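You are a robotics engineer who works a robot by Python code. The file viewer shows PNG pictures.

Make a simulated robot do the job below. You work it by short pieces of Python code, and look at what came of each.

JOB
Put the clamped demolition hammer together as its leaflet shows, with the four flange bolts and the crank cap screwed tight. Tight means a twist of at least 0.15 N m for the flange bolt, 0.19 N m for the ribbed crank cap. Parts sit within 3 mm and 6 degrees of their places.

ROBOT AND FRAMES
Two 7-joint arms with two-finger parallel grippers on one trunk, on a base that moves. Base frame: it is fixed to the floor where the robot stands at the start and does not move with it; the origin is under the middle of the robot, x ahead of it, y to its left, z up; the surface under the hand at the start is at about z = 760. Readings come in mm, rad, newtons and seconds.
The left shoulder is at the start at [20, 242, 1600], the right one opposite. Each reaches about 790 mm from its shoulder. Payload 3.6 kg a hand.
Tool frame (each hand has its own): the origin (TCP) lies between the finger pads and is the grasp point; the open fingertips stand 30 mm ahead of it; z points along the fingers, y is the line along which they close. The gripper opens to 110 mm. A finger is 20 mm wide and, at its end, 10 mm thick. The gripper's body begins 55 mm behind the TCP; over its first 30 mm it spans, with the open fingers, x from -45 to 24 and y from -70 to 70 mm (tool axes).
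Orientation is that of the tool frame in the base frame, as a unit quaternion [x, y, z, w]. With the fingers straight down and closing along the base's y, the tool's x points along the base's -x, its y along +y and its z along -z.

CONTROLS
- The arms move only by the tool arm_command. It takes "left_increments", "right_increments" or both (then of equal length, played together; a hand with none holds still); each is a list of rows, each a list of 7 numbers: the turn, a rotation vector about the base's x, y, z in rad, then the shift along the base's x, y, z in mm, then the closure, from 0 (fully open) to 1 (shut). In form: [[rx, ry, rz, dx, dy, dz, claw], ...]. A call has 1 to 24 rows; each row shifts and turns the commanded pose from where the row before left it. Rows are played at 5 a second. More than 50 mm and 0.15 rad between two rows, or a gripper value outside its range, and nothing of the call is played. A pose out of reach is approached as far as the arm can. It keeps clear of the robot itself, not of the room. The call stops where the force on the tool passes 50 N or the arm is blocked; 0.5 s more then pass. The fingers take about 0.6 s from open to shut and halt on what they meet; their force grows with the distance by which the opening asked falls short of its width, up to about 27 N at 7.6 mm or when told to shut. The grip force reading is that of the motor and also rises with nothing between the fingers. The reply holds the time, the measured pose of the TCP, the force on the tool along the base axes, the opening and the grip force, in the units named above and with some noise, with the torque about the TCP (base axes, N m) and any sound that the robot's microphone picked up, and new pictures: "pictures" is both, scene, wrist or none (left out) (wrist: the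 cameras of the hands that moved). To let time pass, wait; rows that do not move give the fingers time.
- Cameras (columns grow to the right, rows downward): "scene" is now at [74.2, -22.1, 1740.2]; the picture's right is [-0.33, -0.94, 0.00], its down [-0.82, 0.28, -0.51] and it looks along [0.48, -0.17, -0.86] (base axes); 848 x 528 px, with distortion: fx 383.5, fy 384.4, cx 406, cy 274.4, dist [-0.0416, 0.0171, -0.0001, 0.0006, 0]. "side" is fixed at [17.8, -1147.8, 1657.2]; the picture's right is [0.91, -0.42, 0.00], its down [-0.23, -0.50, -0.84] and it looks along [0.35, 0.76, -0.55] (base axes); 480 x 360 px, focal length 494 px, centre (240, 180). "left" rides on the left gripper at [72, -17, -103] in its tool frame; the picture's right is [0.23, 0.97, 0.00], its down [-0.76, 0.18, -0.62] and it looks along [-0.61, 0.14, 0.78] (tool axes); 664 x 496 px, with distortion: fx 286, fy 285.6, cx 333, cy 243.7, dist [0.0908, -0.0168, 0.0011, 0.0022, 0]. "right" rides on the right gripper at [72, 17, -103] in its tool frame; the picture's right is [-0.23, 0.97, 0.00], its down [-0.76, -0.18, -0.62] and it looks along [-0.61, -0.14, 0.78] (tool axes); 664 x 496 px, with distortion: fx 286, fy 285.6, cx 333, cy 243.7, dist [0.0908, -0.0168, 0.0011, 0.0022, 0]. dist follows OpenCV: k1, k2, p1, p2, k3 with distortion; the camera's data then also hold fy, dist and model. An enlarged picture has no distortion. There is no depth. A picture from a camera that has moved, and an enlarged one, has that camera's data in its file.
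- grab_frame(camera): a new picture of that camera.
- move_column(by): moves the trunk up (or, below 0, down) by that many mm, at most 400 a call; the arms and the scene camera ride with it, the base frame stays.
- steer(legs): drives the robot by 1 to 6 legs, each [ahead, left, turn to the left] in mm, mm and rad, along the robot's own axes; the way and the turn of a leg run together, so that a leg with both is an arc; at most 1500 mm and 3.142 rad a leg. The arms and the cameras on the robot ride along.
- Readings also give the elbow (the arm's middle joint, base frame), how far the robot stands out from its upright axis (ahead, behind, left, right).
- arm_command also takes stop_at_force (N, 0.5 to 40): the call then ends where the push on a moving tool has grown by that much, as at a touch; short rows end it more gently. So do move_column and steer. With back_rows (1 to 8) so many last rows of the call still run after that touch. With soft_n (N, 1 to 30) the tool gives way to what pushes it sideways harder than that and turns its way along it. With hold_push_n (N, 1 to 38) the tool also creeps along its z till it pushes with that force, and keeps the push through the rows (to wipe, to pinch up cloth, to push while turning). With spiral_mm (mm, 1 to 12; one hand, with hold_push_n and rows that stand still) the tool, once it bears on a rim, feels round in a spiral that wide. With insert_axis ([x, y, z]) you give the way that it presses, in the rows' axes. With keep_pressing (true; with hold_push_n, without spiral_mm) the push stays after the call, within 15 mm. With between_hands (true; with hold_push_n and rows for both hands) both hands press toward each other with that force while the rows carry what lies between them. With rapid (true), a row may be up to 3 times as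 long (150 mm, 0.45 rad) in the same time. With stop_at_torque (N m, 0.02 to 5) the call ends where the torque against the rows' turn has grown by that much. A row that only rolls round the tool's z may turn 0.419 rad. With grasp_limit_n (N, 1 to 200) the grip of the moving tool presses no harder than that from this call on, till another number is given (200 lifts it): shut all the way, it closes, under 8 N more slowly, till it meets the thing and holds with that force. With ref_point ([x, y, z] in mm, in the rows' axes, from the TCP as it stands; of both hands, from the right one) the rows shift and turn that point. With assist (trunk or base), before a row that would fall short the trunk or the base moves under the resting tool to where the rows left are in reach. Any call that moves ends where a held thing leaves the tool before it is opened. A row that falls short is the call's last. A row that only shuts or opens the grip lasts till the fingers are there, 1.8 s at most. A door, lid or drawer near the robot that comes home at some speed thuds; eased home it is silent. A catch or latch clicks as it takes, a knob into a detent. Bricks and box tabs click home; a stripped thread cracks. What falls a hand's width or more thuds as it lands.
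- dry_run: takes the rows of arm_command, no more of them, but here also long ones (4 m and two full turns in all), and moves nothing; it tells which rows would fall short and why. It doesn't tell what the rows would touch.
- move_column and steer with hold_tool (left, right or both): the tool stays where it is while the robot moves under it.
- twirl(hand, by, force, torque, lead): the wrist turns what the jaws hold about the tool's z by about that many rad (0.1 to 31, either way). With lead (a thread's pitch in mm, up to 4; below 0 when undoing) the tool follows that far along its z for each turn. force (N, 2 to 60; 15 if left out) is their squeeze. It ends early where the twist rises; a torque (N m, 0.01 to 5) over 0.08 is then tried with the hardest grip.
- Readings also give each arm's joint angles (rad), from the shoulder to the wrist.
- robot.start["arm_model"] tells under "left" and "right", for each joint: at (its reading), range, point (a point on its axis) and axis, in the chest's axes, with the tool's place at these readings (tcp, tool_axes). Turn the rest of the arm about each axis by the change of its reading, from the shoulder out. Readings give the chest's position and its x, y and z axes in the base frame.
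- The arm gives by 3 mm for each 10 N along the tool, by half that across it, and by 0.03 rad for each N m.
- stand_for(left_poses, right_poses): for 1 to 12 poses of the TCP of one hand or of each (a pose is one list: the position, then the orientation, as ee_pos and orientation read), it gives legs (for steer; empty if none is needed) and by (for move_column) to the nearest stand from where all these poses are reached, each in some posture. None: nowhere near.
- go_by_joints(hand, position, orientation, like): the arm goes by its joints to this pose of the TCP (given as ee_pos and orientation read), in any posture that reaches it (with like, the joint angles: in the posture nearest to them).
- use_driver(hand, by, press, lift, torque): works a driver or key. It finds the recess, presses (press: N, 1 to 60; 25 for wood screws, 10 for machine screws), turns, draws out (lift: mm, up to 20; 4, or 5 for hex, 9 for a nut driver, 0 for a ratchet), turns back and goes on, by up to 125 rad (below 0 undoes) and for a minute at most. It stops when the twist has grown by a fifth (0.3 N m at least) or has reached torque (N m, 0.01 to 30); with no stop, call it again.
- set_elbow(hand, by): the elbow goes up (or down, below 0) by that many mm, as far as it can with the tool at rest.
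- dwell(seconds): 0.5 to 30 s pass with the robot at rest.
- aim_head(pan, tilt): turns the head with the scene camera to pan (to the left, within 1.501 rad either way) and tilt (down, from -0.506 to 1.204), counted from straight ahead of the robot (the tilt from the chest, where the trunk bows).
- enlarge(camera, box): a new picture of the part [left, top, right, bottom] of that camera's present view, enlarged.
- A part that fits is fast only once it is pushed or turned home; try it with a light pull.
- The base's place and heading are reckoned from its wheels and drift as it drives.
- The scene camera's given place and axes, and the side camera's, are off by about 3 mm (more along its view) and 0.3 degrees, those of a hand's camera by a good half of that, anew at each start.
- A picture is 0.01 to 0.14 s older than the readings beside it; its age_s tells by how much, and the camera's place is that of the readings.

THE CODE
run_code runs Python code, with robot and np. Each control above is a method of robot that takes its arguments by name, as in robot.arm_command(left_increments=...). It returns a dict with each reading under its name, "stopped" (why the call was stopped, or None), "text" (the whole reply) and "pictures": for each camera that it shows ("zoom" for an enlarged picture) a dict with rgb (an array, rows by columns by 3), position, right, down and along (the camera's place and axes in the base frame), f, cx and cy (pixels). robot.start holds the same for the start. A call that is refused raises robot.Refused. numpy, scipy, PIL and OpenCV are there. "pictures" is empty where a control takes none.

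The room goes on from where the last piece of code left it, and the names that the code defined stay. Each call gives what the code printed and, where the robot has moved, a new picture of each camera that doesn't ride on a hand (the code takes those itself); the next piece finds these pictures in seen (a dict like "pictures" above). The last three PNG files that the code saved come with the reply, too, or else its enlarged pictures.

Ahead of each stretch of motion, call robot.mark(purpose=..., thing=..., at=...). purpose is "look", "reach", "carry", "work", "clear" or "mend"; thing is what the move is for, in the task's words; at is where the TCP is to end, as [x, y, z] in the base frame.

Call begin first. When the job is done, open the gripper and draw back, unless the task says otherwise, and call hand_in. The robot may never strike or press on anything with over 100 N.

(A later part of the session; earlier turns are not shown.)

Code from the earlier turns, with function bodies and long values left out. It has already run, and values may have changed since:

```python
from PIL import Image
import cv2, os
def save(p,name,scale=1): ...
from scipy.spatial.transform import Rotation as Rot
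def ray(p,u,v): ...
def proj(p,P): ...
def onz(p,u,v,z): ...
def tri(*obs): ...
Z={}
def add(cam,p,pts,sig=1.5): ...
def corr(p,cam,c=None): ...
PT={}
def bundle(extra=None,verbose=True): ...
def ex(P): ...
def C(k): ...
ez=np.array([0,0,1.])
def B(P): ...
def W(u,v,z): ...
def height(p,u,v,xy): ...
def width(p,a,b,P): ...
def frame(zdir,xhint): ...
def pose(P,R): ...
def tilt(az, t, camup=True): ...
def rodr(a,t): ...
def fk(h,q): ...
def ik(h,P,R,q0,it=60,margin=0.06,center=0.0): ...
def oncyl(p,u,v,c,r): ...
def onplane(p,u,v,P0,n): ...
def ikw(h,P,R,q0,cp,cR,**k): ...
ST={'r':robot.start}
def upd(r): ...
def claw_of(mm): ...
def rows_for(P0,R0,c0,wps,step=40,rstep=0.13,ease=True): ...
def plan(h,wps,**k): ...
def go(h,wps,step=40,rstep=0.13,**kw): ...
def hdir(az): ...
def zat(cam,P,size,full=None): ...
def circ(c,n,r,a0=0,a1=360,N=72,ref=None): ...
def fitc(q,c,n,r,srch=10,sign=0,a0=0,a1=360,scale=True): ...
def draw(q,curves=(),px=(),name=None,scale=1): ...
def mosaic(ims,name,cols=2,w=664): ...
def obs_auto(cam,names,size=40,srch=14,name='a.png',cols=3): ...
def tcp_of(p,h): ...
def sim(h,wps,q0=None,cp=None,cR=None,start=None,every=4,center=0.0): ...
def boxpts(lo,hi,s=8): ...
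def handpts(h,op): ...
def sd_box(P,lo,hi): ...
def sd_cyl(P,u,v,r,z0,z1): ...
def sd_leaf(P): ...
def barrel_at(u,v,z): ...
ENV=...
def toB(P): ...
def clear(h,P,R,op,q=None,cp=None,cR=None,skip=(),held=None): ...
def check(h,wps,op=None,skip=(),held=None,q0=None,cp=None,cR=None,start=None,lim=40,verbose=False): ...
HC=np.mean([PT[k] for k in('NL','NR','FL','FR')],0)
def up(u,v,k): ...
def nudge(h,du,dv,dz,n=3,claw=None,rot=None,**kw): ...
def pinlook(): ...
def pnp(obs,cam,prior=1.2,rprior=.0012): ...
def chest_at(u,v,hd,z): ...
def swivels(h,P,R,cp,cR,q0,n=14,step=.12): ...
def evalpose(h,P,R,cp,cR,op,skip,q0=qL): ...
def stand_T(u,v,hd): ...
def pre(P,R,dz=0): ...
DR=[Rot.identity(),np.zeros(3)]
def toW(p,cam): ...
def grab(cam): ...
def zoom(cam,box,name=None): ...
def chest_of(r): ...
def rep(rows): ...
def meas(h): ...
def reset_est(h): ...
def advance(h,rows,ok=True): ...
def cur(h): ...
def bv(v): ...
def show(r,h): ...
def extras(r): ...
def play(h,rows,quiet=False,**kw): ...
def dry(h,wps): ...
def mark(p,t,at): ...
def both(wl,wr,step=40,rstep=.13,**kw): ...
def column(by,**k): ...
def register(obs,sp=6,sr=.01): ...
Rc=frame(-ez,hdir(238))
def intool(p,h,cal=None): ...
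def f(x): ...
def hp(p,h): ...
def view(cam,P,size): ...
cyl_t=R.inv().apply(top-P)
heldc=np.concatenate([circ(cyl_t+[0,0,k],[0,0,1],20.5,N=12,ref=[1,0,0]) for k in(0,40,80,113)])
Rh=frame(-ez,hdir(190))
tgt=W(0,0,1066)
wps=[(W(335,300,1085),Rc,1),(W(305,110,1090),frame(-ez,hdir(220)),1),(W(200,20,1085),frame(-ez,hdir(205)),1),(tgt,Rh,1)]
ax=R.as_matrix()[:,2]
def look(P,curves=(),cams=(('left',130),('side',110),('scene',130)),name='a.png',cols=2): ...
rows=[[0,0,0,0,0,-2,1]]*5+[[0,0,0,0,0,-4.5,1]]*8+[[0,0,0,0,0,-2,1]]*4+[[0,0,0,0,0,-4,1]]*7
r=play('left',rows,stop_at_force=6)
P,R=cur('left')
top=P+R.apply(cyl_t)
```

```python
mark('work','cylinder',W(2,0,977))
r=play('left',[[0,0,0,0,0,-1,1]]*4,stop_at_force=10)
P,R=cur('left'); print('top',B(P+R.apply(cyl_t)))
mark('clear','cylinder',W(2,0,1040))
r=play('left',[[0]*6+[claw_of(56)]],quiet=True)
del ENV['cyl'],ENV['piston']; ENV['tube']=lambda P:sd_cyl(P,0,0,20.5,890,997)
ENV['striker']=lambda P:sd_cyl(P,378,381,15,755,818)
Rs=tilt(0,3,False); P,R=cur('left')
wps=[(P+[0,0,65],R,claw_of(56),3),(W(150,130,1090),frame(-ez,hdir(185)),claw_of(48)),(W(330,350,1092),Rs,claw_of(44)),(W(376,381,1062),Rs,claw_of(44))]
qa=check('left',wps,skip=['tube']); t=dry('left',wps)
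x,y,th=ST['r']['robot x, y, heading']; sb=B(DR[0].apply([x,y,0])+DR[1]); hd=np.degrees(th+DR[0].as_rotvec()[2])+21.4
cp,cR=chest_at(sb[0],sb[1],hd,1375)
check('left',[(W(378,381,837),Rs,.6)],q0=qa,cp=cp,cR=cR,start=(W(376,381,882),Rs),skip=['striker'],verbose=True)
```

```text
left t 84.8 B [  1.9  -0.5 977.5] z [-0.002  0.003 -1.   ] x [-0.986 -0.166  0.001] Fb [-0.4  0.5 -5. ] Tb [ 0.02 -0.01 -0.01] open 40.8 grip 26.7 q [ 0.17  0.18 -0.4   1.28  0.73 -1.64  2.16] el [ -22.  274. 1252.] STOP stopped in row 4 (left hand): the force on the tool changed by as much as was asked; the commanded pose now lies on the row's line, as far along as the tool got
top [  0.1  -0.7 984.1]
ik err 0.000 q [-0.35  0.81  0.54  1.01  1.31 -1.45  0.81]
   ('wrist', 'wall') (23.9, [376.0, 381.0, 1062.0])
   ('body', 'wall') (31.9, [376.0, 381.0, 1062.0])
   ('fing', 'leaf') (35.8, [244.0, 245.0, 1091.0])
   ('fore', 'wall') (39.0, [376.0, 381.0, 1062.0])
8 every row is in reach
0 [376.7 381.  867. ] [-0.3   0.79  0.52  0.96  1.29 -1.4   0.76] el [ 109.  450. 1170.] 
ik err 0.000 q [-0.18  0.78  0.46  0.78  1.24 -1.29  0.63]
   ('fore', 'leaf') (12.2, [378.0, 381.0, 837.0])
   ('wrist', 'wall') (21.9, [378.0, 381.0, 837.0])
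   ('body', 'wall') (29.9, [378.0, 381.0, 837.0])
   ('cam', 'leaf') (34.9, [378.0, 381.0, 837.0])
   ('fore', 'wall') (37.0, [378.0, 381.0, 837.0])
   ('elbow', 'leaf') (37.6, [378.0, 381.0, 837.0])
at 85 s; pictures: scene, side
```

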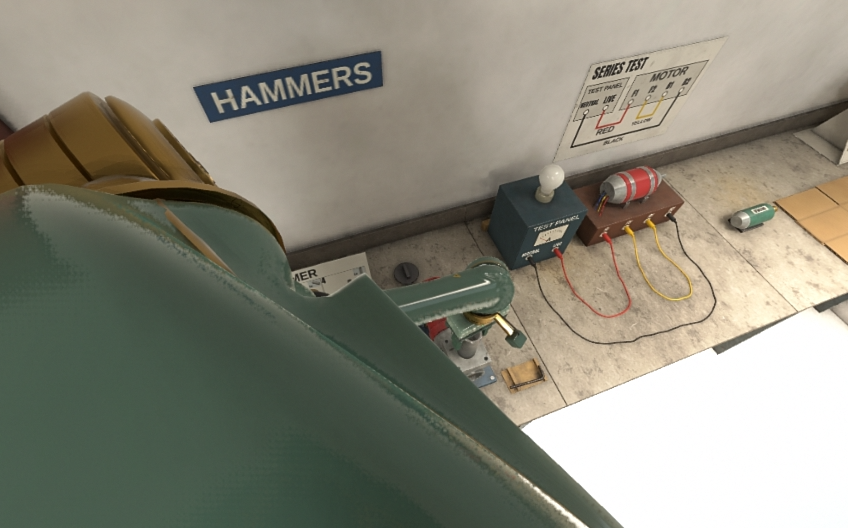

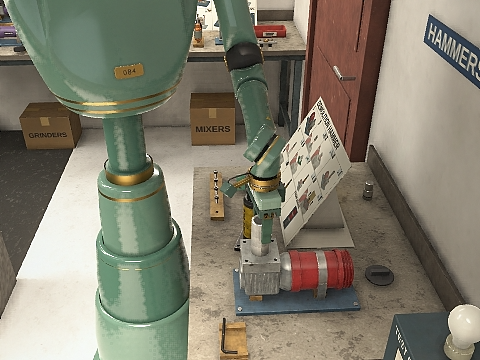

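```python
Rs=tilt(0,2,False); P,R=cur('left')
wps=[(P+[0,0,70],R,claw_of(56),3),(W(130,110,1098),frame(-ez,hdir(185)),claw_of(48)),(W(320,340,1098),Rs,claw_of(44)),(W(376,381,1062),Rs,claw_of(44))]
mark('reach','striker',W(378,381,837))
r=go('left',wps)
q=view('left',W(378,381,818),110); Z['l_str']=q; c1,s1,e,uv=fitc(q,W(378,381,818),ez,12.5,25,0); print(s1,e)
s=corr(Z['d_cyl'],'side'); stp,e=tri((q,*c1),(s,*up(594,532,2))); print(B(stp),e)
draw(q,[circ(np.r_[stp[:2],760.5],ez,15,N=30)],px=[uv[::2]],name='a.png')
look(W(0,0,950),[circ(W(0,0,984),ez,20.5,N=36)],cams=(('side',110),('scene',130)),name='b.png')
```

```text
left t 89.4 B [ 376.6  380.1 1061.3] z [ 0.033 -0.001 -0.999] x [-0.999 -0.001 -0.033] Fb [-0.6  0.4  0.2] Tb [ 0.    0.02 -0.01] open 44.7 grip 0.1 q [-0.31  0.81  0.55  0.98  1.32 -1.48  0.8 ] el [ 112.  458. 1350.] 
0.9973155839287847 0.38867253654650197
[378.2 382.  816.7] [0.6, 0.6]
at 89 s; pictures: scene, side, a.png, b.png
```

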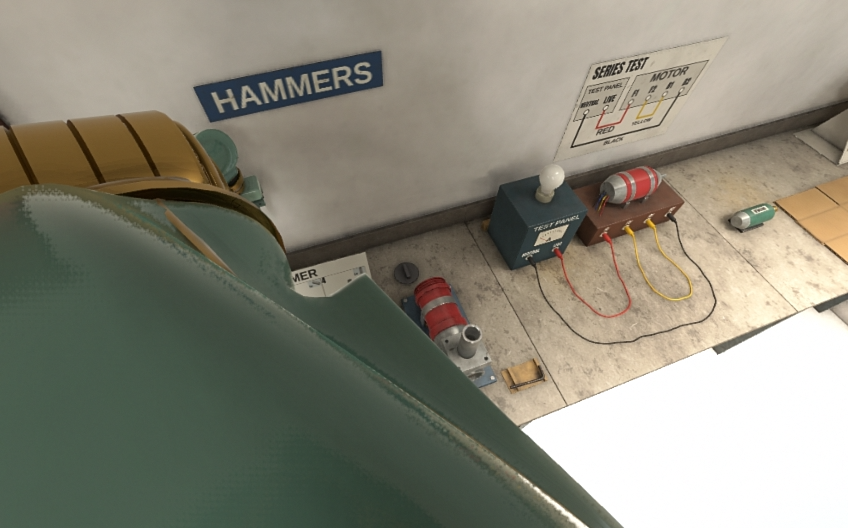

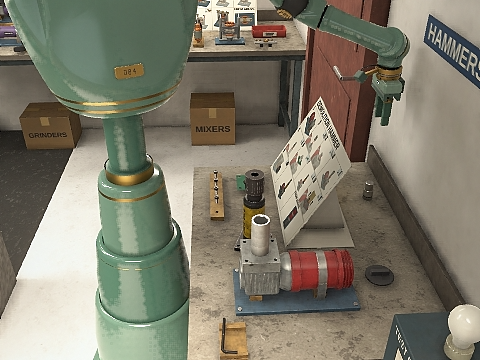

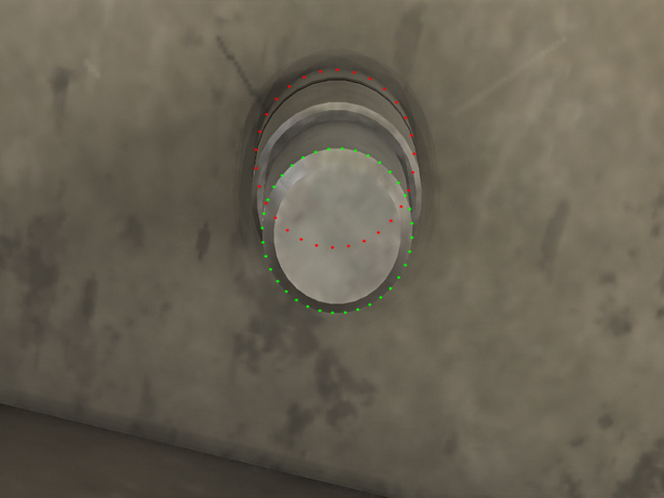

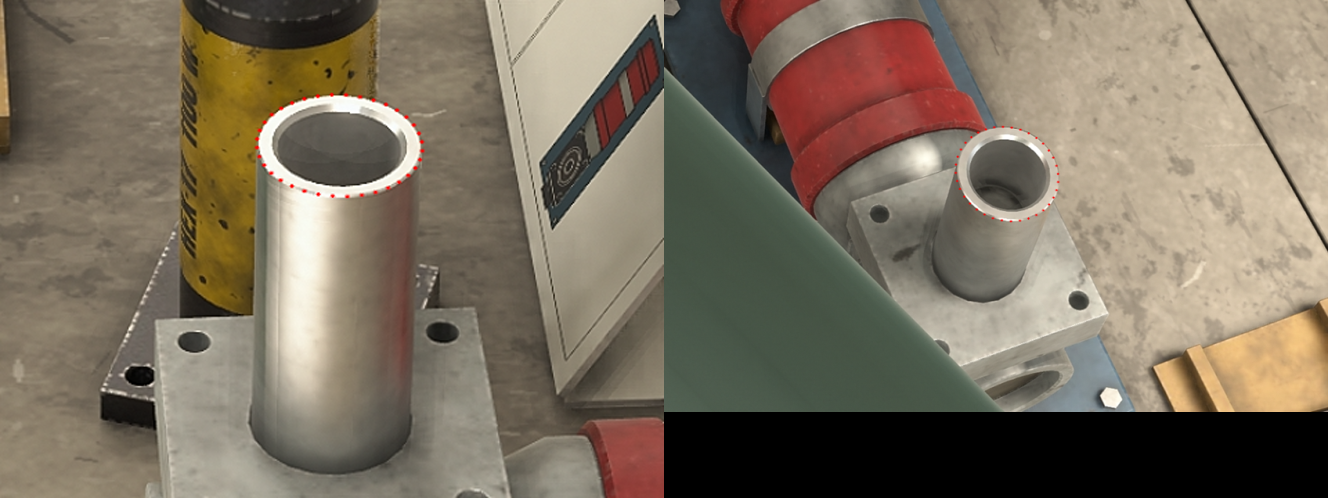

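```python
r=upd(robot.set_elbow(hand='left',by=40)); show(r,'left')
def nowclear(h,skip=(),held=None):
    r=ST['r']; cp,cR=chest_of(r); P,R=cur(h); print([(round(d),a,b) for d,a,b in clear(h,P,R,r[h+'_opening'],np.array(r[h+'_joint angles']),cp,cR,skip,held)[:5]])
r=column(-182); show(r,'left'); nowclear('left',['striker'])
q=view('left',stp,90); c1,s1,e,uv=fitc(q,stp-1.5*ez,ez,12.5,25,0); print(s1,e,B(onz(q,*c1,815.5))); draw(q,px=[uv[::2]],name='a.png')
stp2=onz(q,*c1,815.5)+[0,0,1.5]
tgt=stp2-Rs.apply([0,0,30-11.5]); check('left',[(tgt,Rs,claw_of(36))],skip=['striker']); dry('left',[(tgt,Rs,claw_of(36))])
zoom('side',[290,40,430,200],'b.png');
```

```text
left t 90.4 B [ 376.6  380.1 1061.3] z [ 0.033 -0.001 -0.999] x [-0.999 -0.001 -0.033] Fb [0.3 0.2 0.1] Tb [-0.02  0.05  0.02] open 44.7 grip 0.1 q [-0.42  0.96  0.3   0.98  1.53 -1.29  0.83] el [ 132.  468. 1386.] 
chest [222.5, -31.4, 1372.6] None []
left t 93.0 B [375.6 381.4 881.2] z [ 0.031 -0.001 -1.   ] x [-0.999 -0.005 -0.031] Fb [0.  0.  0.5] Tb [-0.01 -0.02  0.  ] open 44.7 grip 0.0 q [-0.47  0.97  0.32  1.01  1.56 -1.26  0.83] el [ 138.  466. 1212.] 
[(20, 'wrist', 'wall'), (31, 'body', 'wall'), (33, 'cam', 'leaf'), (34, 'fore', 'wall'), (55, 'fing', 'wall')]
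0.9887364280778966 1.0099258690846615 [376.1 381.5 815.5]
ik err 0.000 q [-0.25  0.9   0.2   0.78  1.48 -1.18  0.67]
   ('wrist', 'wall') (20.6, [376.0, 381.0, 866.0])
   ('fore', 'leaf') (24.5, [375.0, 382.0, 836.0])
   ('body', 'wall') (30.9, [376.0, 381.0, 866.0])
   ('cam', 'leaf') (34.5, [375.0, 382.0, 836.0])
   ('fore', 'wall') (35.7, [376.0, 381.0, 866.0])
1 every row is in reach
at 93 s; pictures: scene, side, a.png, b.png
```

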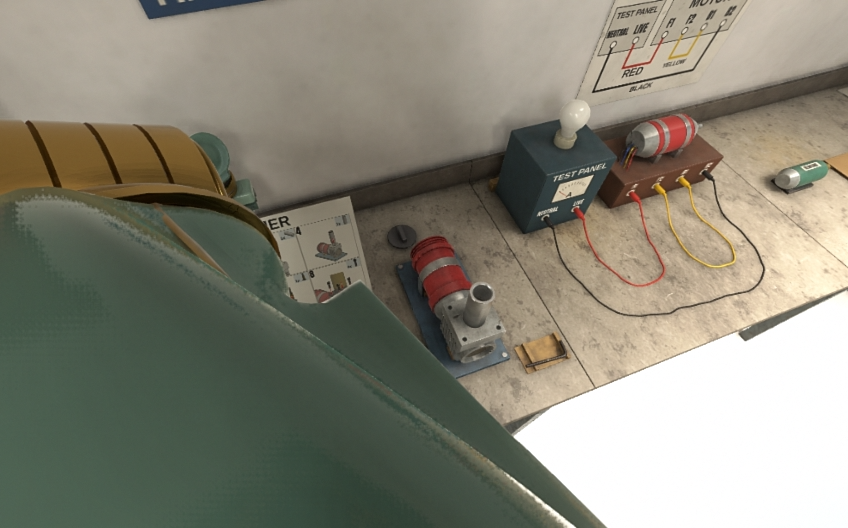

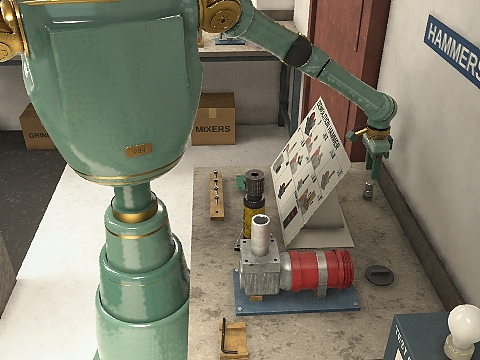

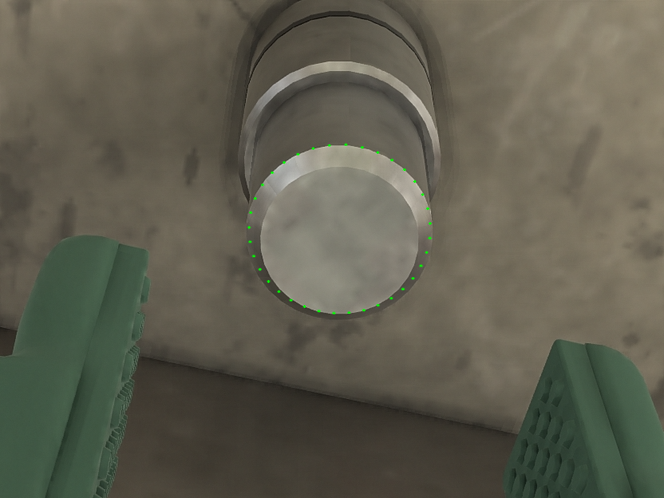

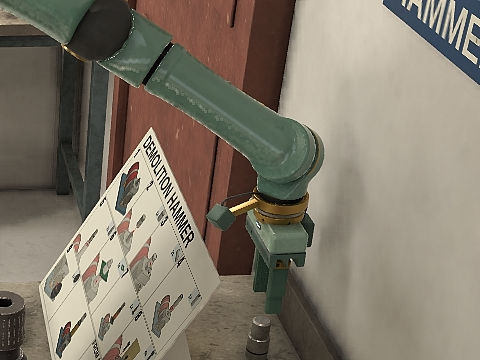

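```python
stp2=onz(q,340,233,815)+[0,0,2]
tgt=stp2-Rs.apply([0,0,30-12.5])
r=go('left',[(tgt+[0,0,14],Rs,claw_of(40),2),(tgt,Rs,claw_of(34),2)],stop_at_force=8); nowclear('left',['striker'])
q=view('left',stp2,70); P,R=cur('left'); c1,s1,e,uv=fitc(q,stp2,ez,10.5,15,0); print(s1*10.5,e,R.inv().apply(onz(q,*c1,817)-P)); draw(q,[circ(stp2-2*ez,ez,12.5,N=24)],px=[uv[::2]],name='a.png')
look(stp2,[circ(stp2,ez,10.5,N=24),P+R.apply([[10,17,30],[-10,17,30],[10,-17,30],[-10,-17,30]])],cams=(('side',60),),name='b.png',cols=1)
```

```text
left t 95.7 B [375.9 381.4 833.8] z [ 0.036 -0.    -0.999] x [-0.999  0.001 -0.036] Fb [0.3 0.2 0.2] Tb [-0.   -0.02 -0.03] open 33.8 grip 0.0 q [-0.22  0.89  0.2   0.75  1.47 -1.17  0.64] el [ 133.  431. 1178.] 
[(21, 'wrist', 'wall'), (23, 'fore', 'leaf'), (31, 'body', 'wall'), (33, 'cam', 'leaf'), (35, 'fore', 'wall')]
10.664937569990853 0.40451889101310795 [-1.364  1.325 16.826]
at 96 s; pictures: scene, side, a.png, b.png
```

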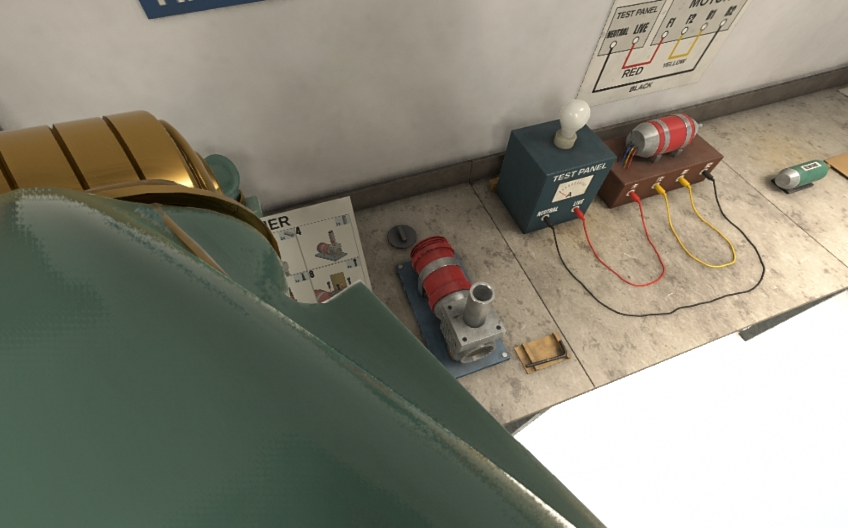

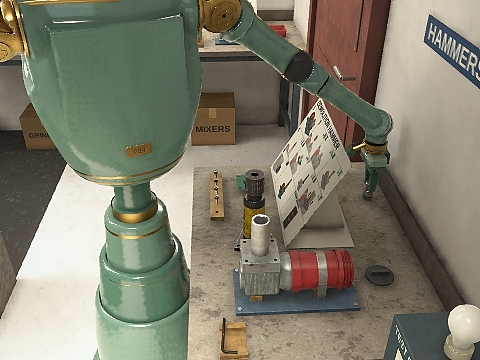

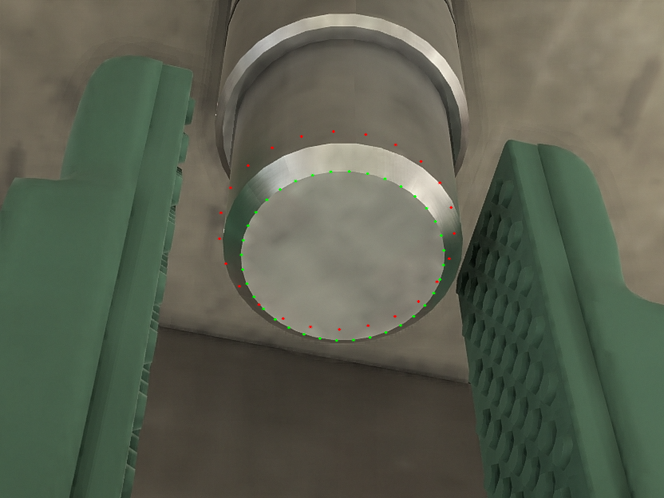

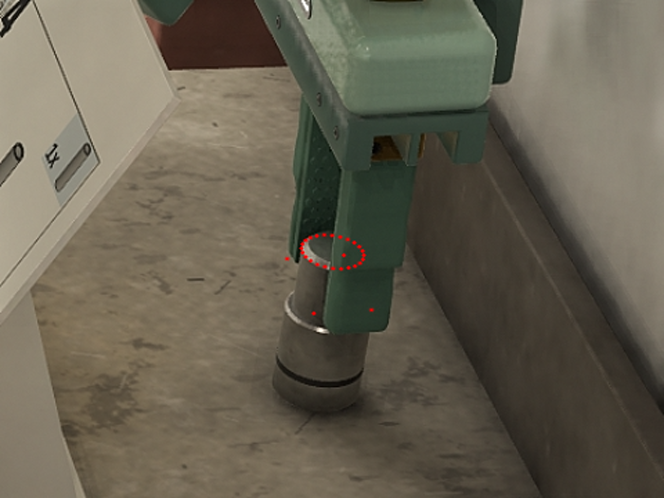

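```python
d=R.apply([-0.3,1.0,0])+[0,0,1.5]
r=play('left',[[0,0,0,*d,claw_of(30)],[0]*6+[1]],grasp_limit_n=200)
P,R=cur('left'); q=view('left',stp2,70); c1,s1,e,uv=fitc(q,stp2+[0,0,1.5],ez,10.5,20,0); top=onz(q,*c1,818.5); str_t=R.inv().apply(top-P); ax_t=R.inv().apply(-ez); print(str_t,s1)
mark('carry','striker',W(0,0,1075))
r=column(190); show(r,'left')
held=np.concatenate([circ(str_t+k*ax_t,[0,0,1],15,N=12,ref=[1,0,0]) for k in(0,30,58)])
del ENV['striker']
Rh=Rot.from_rotvec(ez*np.radians(10))*Rs
tgt=W(0,0,984+12+58)-Rh.apply(str_t)
wps=[(W(345,290,1070),Rs,1),(W(305,110,1085),Rs,1),(W(190,20,1085),Rh,1),(tgt+[0,0,4],Rh,1)]
check('left',wps,op=25,held=held); t=dry('left',wps)
if 'every' in t and abs(r['left_opening']-24.5)<2:
    r=go('left',wps); P,R=cur('left'); top=P+R.apply(str_t); ax=R.apply(ax_t); print(B(top),bv(ax))
    look(W(0,0,1000),[circ(top+58*ax,ax,15,N=36),circ(top,ax,10.5,N=24),circ(W(0,0,984),ez,20.5,N=36)],cams=(('left',110),('side',100),('scene',130)))
```

```text
left t 97.2 B [376.8 382.4 835. ] z [ 0.037 -0.001 -0.999] x [-0.999  0.001 -0.037] Fb [-0.8  0.   0.3] Tb [0.01 0.   0.02] open 23.9 grip 27.1 q [-0.23  0.9   0.21  0.76  1.48 -1.18  0.64] el [ 134.  432. 1181.] 
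[-0.729  0.328 16.553] 1.008054680578546
chest [222.1, -20.9, 1562.3] None []
left t 100.1 B [ 376.6  383.  1025.3] z [ 0.036 -0.002 -0.999] x [-0.999  0.001 -0.036] Fb [ 0.   0.5 -2.9] Tb [ 0.04 -0.01  0.02] open 23.9 grip 26.5 q [-0.21  0.86  0.27  0.74  1.39 -1.23  0.65] el [ 128.  435. 1363.] 
ik err 0.000 q [ 0.16  0.26 -0.44  1.64  0.96 -2.06  2.49]
   ('held', 'tube') (2.5, [-1.0, -0.0, 1074.0])
   ('wrist', 'wall') (26.0, [371.0, 366.0, 1034.0])
   ('body', 'wall') (36.1, [371.0, 366.0, 1034.0])
6 every row is in reach
left t 104.5 B [  -1.    -0.4 1073.6] z [ 0.034  0.006 -0.999] x [-0.984 -0.173 -0.035] Fb [-0.2  0.1 -3.3] Tb [ 0.    0.04 -0.01] open 23.9 grip 27.3 q [ 0.15  0.26 -0.43  1.63  0.95 -2.06  2.48] el [  -1.  287. 1264.] 
[   0.2    0.2 1057.1] [-0.002  0.    -1.   ]
at 105 s; pictures: scene, side, a.png
```

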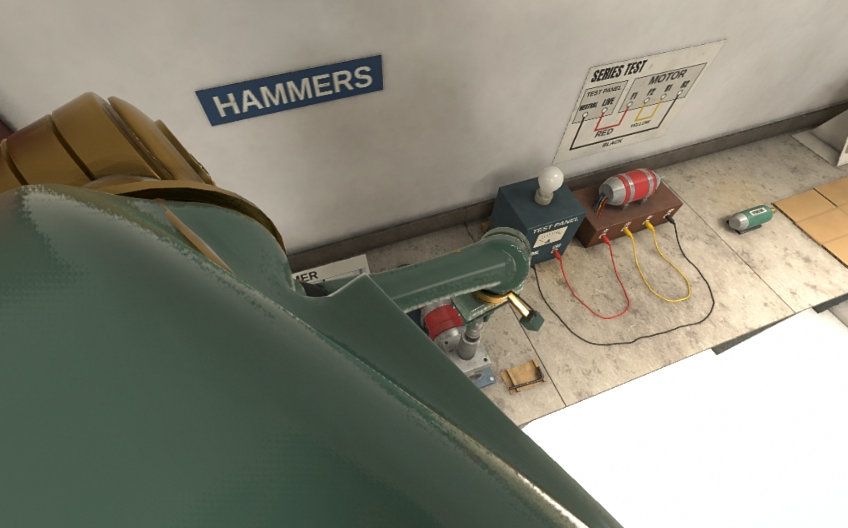

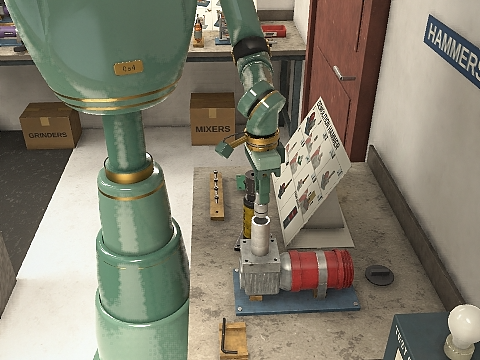

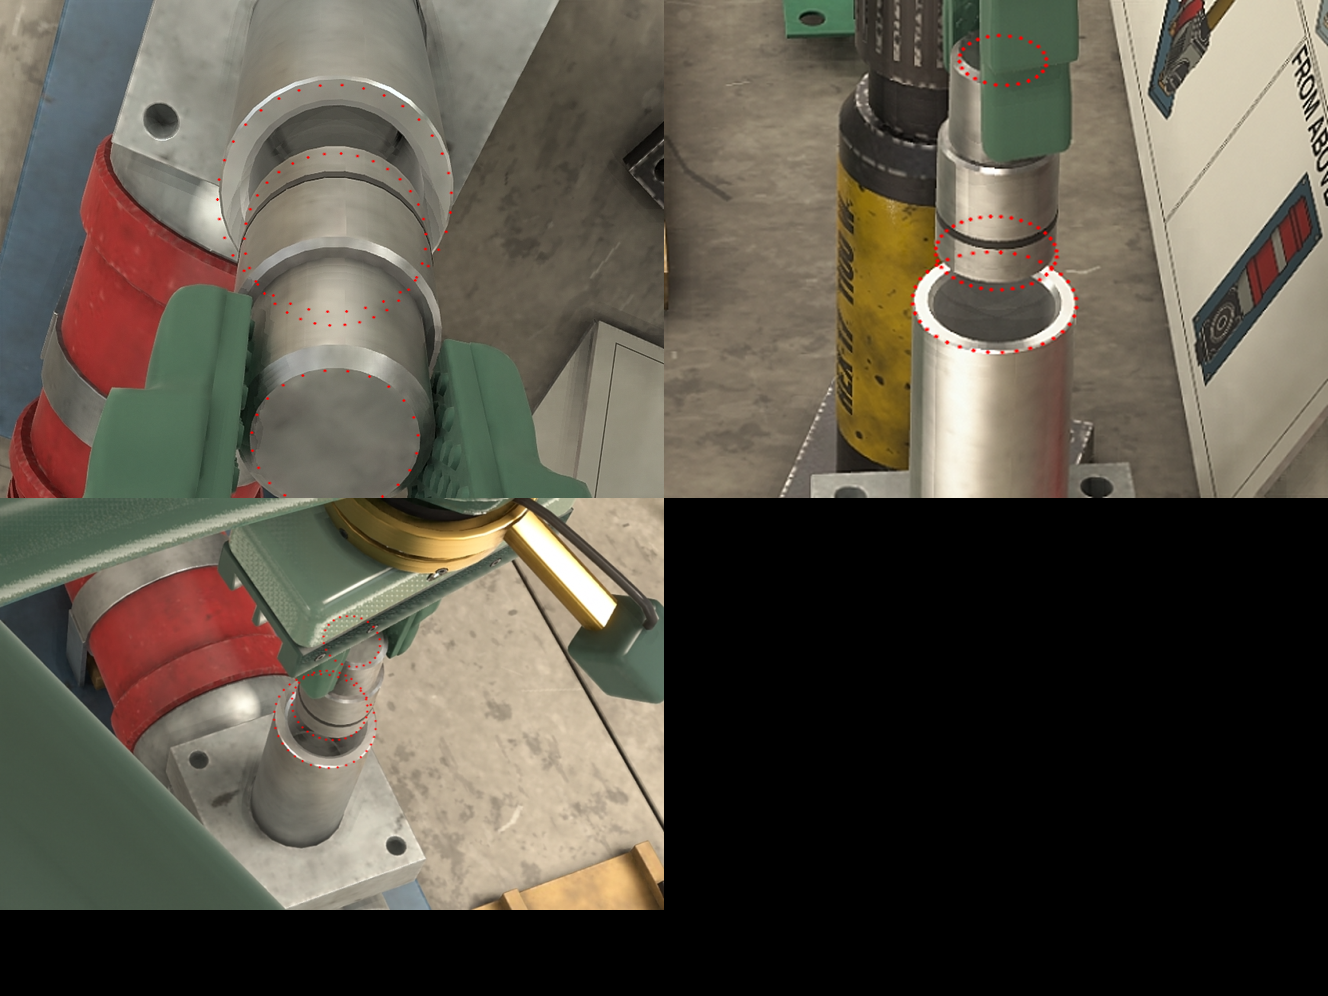

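```python
mark('carry','striker',W(-1,0,1014))
rows=[[0,0,0,0,0,-5,1]]*2+[[0,0,0,0,0,-2,1]]*5+[[0,0,0,0,0,-4.5,1]]*8+[[0,0,0,0,0,-1.5,1]]*7
r=play('left',rows,stop_at_force=6)
P,R=cur('left'); top=P+R.apply(str_t); print('top',B(top),'tips z',P[2]-30)
look(W(0,0,990),[circ(top,ez,10.5,N=24),circ(W(0,0,984),ez,20.5,N=36)],cams=(('left',90),('side',70)))
```

```text
left t 109.0 B [  -0.3   -0.3 1015.7] z [ 0.034  0.007 -0.999] x [-0.984 -0.174 -0.035] Fb [ 0.4 -0.2 -2.4] Tb [-0.03 -0.02  0.  ] open 23.9 grip 26.7 q [ 0.17  0.25 -0.49  1.42  0.81 -1.76  2.34] el [  -4.  282. 1264.] STOP stopped in row 20 (left hand): the force on the tool changed by as much as was asked; the commanded pose now lies on the row's line, as far along as the tool got
top [  1.    0.3 999.2] tips z 985.6819573686557
at 109 s; pictures: scene, side, a.png
```

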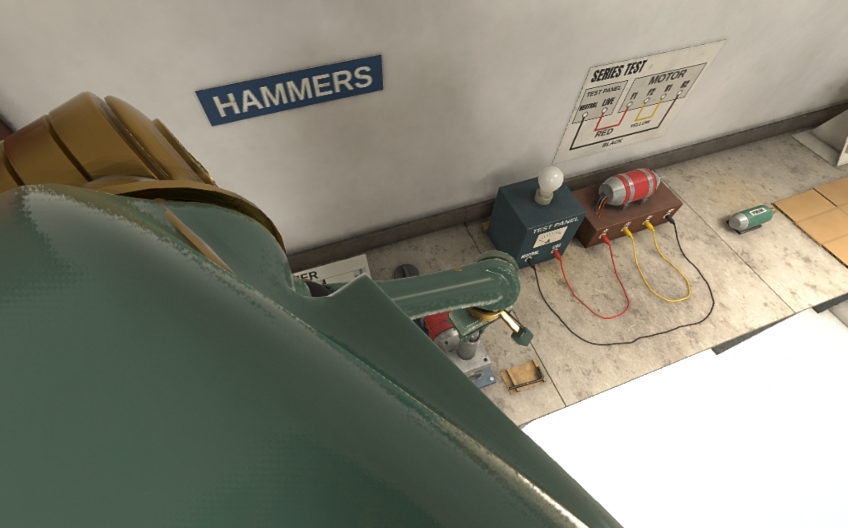

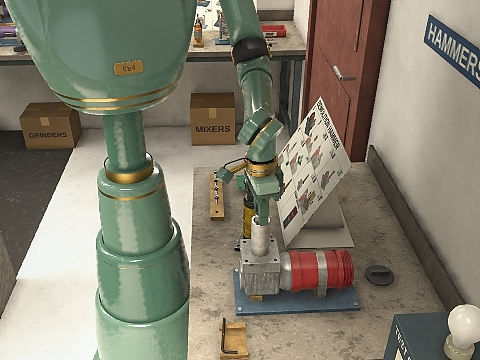

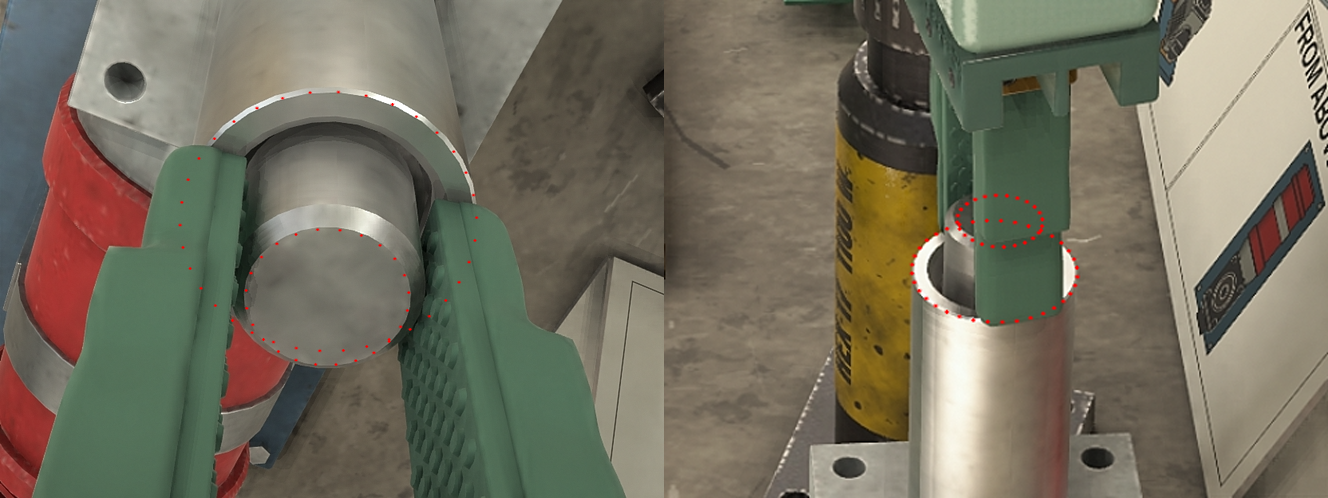

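```python
mark('clear','striker',W(0,10,1085))
r=play('left',[[0,0,0,0,0,0.5,claw_of(40)]],quiet=True)
P,R=cur('left'); r=go('left',[(P+[0,0,35],R,claw_of(50),2),(W(0,15,1085),R,claw_of(80),2)])
ims=[];ob=[]
for cam,sz in(('left',90),('side',70),('scene',100)):
    q=view(cam,W(0,0,990),sz); c1,s1,e,uv=fitc(q,W(0,0,997),ez,10.5,12,0); ob.append((q,*c1)); ims.append(draw(q,[circ(W(0,0,984),ez,20.5,N=36)],px=[uv[::3]]))
mosaic(ims,'a.png'); X,e=tri(*ob); print('striker top',B(X),e)
for S3,zt in[((-335,170,-30),1490),((-340,180,-20),1490)]:
    cp,cR=chest_at(*S3,zt); print(S3,B(cp+cR@np.array([19.6,241.8,0])))
    q0=np.array(ST['r']['left_joint angles'])
    for azp,azh in((0,0),(0,-90),(-90,-90)):
        for cu in(True,False):
            a,e=ikw('left',W(15,470,800)-15*hdir(azp),tilt(azp,30,cu),np.array([0,.4,0,1.4,.3,-1,1.]),cp,cR,it=200); b,e2_=ikw('left',W(0,0,1040)-30*hdir(azh),tilt(azh,30,cu),a,cp,cR,it=200)
            print(azp,azh,cu,a.round(2),round(e,3),b.round(2),round(e2_,3))
```

```text
left t 111.0 B [  -0.4   15.6 1085.3] z [ 0.034  0.006 -0.999] x [-0.984 -0.174 -0.034] Fb [-0.8 -1.3 -0.3] Tb [ 0.03  0.01 -0.02] open 79.9 grip 0.0 q [ 0.09  0.25 -0.38  1.73  0.97 -2.13  2.5 ] el [  -8.  308. 1263.] 
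striker top [ -0.5  -1.  999.6] [0.3, 0.1, 0.2]
(-335, 170, -30) [-195.4  368.6 1489.9]
0 0 True [-0.25 -0.15  0.9   1.08  0.89 -0.47  2.26] 0.001 [-0.49 -0.34 -0.08  1.61  0.28 -0.24  2.94] 0.762
0 0 False [-0.46  0.27  0.05  1.08 -0.2  -0.22  0.96] 0.0 [-0.05 -0.34 -0.6   1.54 -0.25 -1.73  1.63] 0.0
0 -90 True [-0.25 -0.15  0.9   1.08  0.89 -0.47  2.26] 0.001 [-0.09 -0.34 -0.07  1.78  0.64 -1.73  2.61] 0.001
0 -90 False [-0.46  0.27  0.05  1.08 -0.2  -0.22  0.96] 0.0 [ 0.31  0.43 -0.92  1.78  0.93 -1.3   0.22] 0.0
-90 -90 True [ 0.06  0.45  0.61  0.19  1.41 -1.17  0.87] 0.004 [ 0.83 -0.25  0.19  0.09  0.51 -1.02  2.2 ] 0.556
-90 -90 False [ 0.17  0.59 -1.75  0.19  0.08  1.    0.13] 0.005 [ 1.25  0.45 -2.17  1.78  0.69 -0.65  1.1 ] 0.0
(-340, 180, -20) [-237.   399.8 1489.9]
0 0 True [-0.1  -0.18  0.9   1.05  0.71 -0.52  2.23] 0.0 [-0.44 -0.34 -0.19  1.55  0.21 -0.29  2.94] 0.758
0 0 False [-0.3   0.31 -0.12  1.05 -0.09 -0.3   0.84] 0.001 [ 0.1  -0.34 -0.79  1.36 -0.11 -1.75  1.71] 0.0
0 -90 True [-0.1  -0.18  0.9   1.05  0.71 -0.52  2.23] 0.0 [ 0.03 -0.34 -0.22  1.59  0.63 -1.69  2.62] 0.001
0 -90 False [-0.3   0.31 -0.12  1.05 -0.09 -0.3   0.84] 0.001 [ 0.44  0.25 -1.01  1.59  1.   -1.31  0.09] 0.0
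-90 -90 True [ 0.29  0.41  0.59  0.09  1.13 -1.12  0.89] 0.031 [ 0.87 -0.34 -0.9   0.09  1.43 -0.98  2.28] 0.433
-90 -90 False [ 0.36  0.48 -2.09  0.12  0.12  1.02  0.24] 0.037 [ 0.94 -0.34 -2.51  0.09 -0.54  0.91  1.71] 0.433
at 111 s; pictures: scene, side, a.png
```

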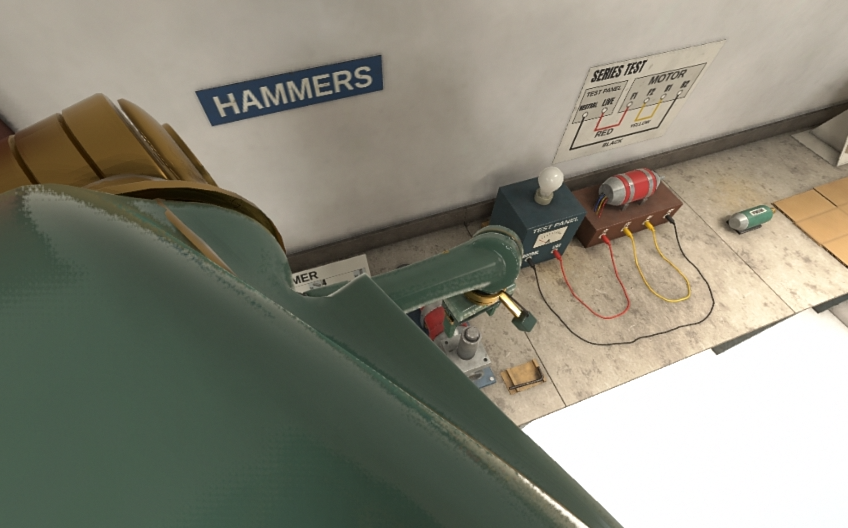

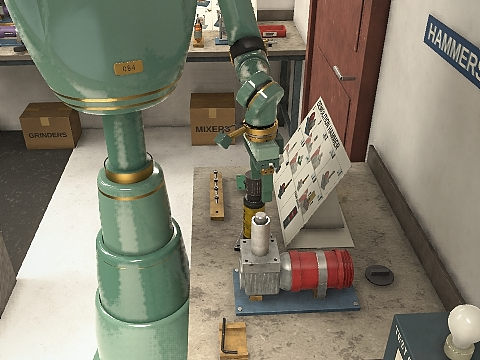

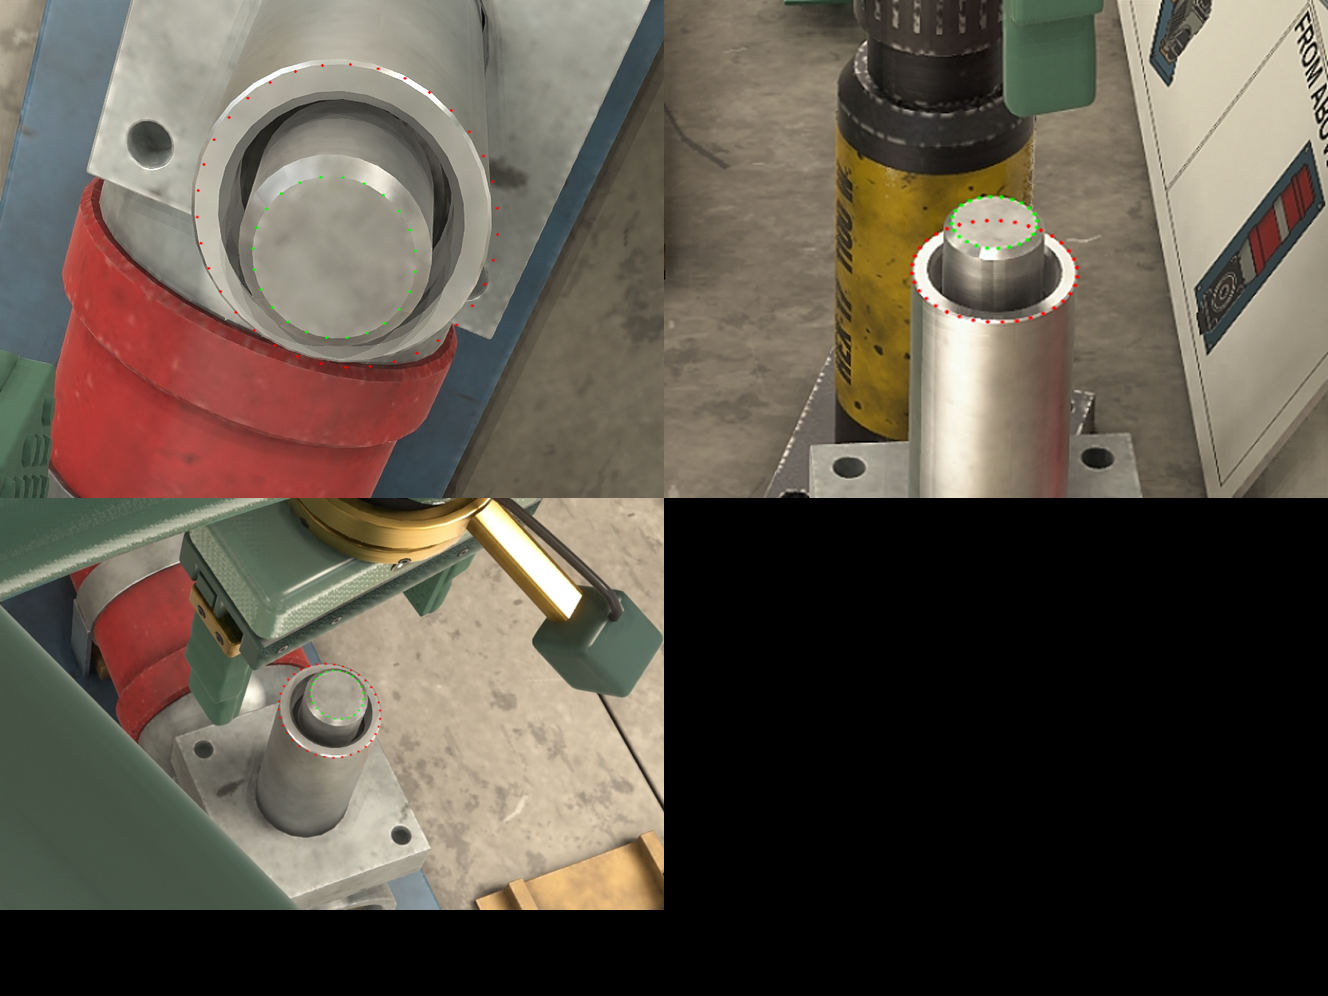

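```python
ENV['tube']=lambda P:np.minimum(sd_cyl(P,0,0,20.5,890,984.5),sd_cyl(P,0,0,12.5,890,1000))
# rectify panel 6 of the leaflet from the earlier picture
sc=corr(grab('side'),'side')
def BG(t,cu=True): # bolt head's middle in the tool frame
    s_=np.sin(np.radians(t)); c_=np.cos(np.radians(t)); sg=1 if cu else -1
    return np.array([-10*sg,0,30])+4*np.array([s_*sg,0,-c_])
def boltpose(u,v,z,phi,t=45,cu=True): R=tilt(phi+180,t,cu); return W(u,v,z)-R.apply(BG(t,cu)),R
x,y,th=ST['r']['robot x, y, heading']; sb=B(DR[0].apply([x,y,0])+DR[1]); hd=np.degrees(th+DR[0].as_rotvec()[2])+21.4
rng=np.random.default_rng(0)
def torso_clear(h,q,P,R,cp,cR):
    J=fk(h,q)[2]; pts=np.concatenate([np.linspace(J[3],J[5],8),np.linspace(J[2]*.4+J[3]*.6,J[3],3)]); t=np.concatenate([cR.T@(P+R.apply(a)-cp) for a in([0,0,-90],[80,0,-113])]).reshape(-1,3)
    def sd(p):
        r=np.interp(p[:,2],[-900,-600,-400,-360,-100,60,120,400],[150,110,70,150,185,150,100,110]); ex=np.where(p[:,2]>-380,1.15,1); return np.hypot(p[:,0]*ex,p[:,1])-r
    return min((sd(pts)-50).min(),(sd(t)-[75,25]).min())
def bestik(h,P,R,cp,cR,op=20,skip=(),n=10,sign=None):
    best=None
    for k in range(n):
        q0=np.array([rng.uniform(-.5,1),rng.uniform(0,1.2),rng.uniform(-1,1),rng.uniform(.8,2),rng.uniform(-.5,2) if h=='left' else rng.uniform(1,2.8),(-1 if h=='left' else 1)*rng.uniform(.5,2),rng.uniform(-2,2.5)])
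        q,e=ikw(h,P,R,q0,cp,cR,it=60,margin=.1)
        if e>3e-3 or q[3]<.45: continue
        c=min([x[0] for x in clear(h,P,R,op,q,cp,cR,skip) if x[1] in('fore','elbow','upper')][0],torso_clear(h,q,P,R,cp,cR))
        if best is None or min(c,40)>min(best[0],40): best=(round(c),q)
        if c>40: break
    return best
ENV0=dict(ENV); ENV['barrel']=barrel_at(0,0,895.5)
BH=dict(NL=(-33,33,135),FL=(33,33,45),FR=(33,-33,-45),NR=(-33,-33,225))
for stand,zt in[((sb[0],sb[1],hd),1380),((-335,200,-45),1350)]:
    cp,cR=chest_at(*stand,zt); print(stand,zt)
    for n,(u,v,a) in BH.items():
        for h in('left','right'):
            ok=[a+d for d in range(-75,76,15) if (lambda b:b and b[0]>15)(bestik(h,*boltpose(u,v,912,a+d),cp,cR,n=6))]
            print('  ',n,h,ok)
    for v in(362,506): print('   rack',v,[a for a in range(0,360,30) if (lambda b:b and b[0]>15)(bestik('left',*boltpose(-95,v,794,a),cp,cR,n=6))])
ENV.update(ENV0)
```

```text
(np.float64(-323.8), np.float64(256.1), np.float64(-67.53178524481561)) 1380
   NL left [60, 75, 90, 105, 120, 135, 150, 165, 195]
   NL right [210]
   FL left [-30, -15, 0, 15, 30, 45, 60, 75, 90, 105, 120]
   FL right []
   FR left [-30, -15, 0, 15, 30]
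   FR right []
   NR left [150, 165, 180, 195]
   NR right [195, 210, 225]
   rack 362 [0, 30, 60, 90, 120, 150, 240, 270, 300, 330]
   rack 506 [0, 30, 60, 90, 120, 150, 180, 210, 240, 270, 300, 330]
(-335, 200, -45) 1350
   NL left [60, 75, 90, 105, 120, 135, 165, 180]
   NL right [180, 210]
   FL left [-30, -15, 0, 15, 30, 45, 60, 75, 90, 105, 120]
   FL right []
   FR left [-15, 0, 15, 30]
   FR right [-120, -105]
   NR left [150, 165]
   NR right [150, 165, 180, 210, 225, 240, 255, 270, 285]
   rack 362 [0, 30, 60, 90, 120, 150, 180, 210, 240, 270, 300, 330]
   rack 506 [0, 30, 60, 90, 120, 150, 180, 210, 240, 270, 300, 330]
at 111 s; pictures: none, as the robot has not moved
```

```python
full=hp(grab('left'),'left'); save(full,'a.png',1.5)
def leafpt(a,b): # a: 0 left..1 right, b: 0 top..1 bottom
    TL,TR,BR=W(241,573,1022),W(239,150,1022),W(89,152,767); return TL+a*(TR-TL)+b*(BR-TR)
def rectify(q,a0,a1,b0,b1,name,w=900):
    h=int(w*(b1-b0)*296/((a1-a0)*423)); A,Bq=np.meshgrid(np.linspace(a0,a1,w),np.linspace(b0,b1,h)); P=leafpt(A.reshape(-1,1),Bq.reshape(-1,1)); uv=proj(q,P).astype(np.float32).reshape(h,w,2)
    Image.fromarray(cv2.remap(np.asarray(q['rgb']).astype(np.uint8),uv[...,0],uv[...,1],cv2.INTER_CUBIC)).save(name)
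print(proj(full,leafpt(.38,.56)))
q=view('side',leafpt(.38,.56),120); rectify(q,.25,.52,.42,.72,'b.png')
```

```text
[524.4   300.633]
at 111 s; pictures: a.png, b.png
```

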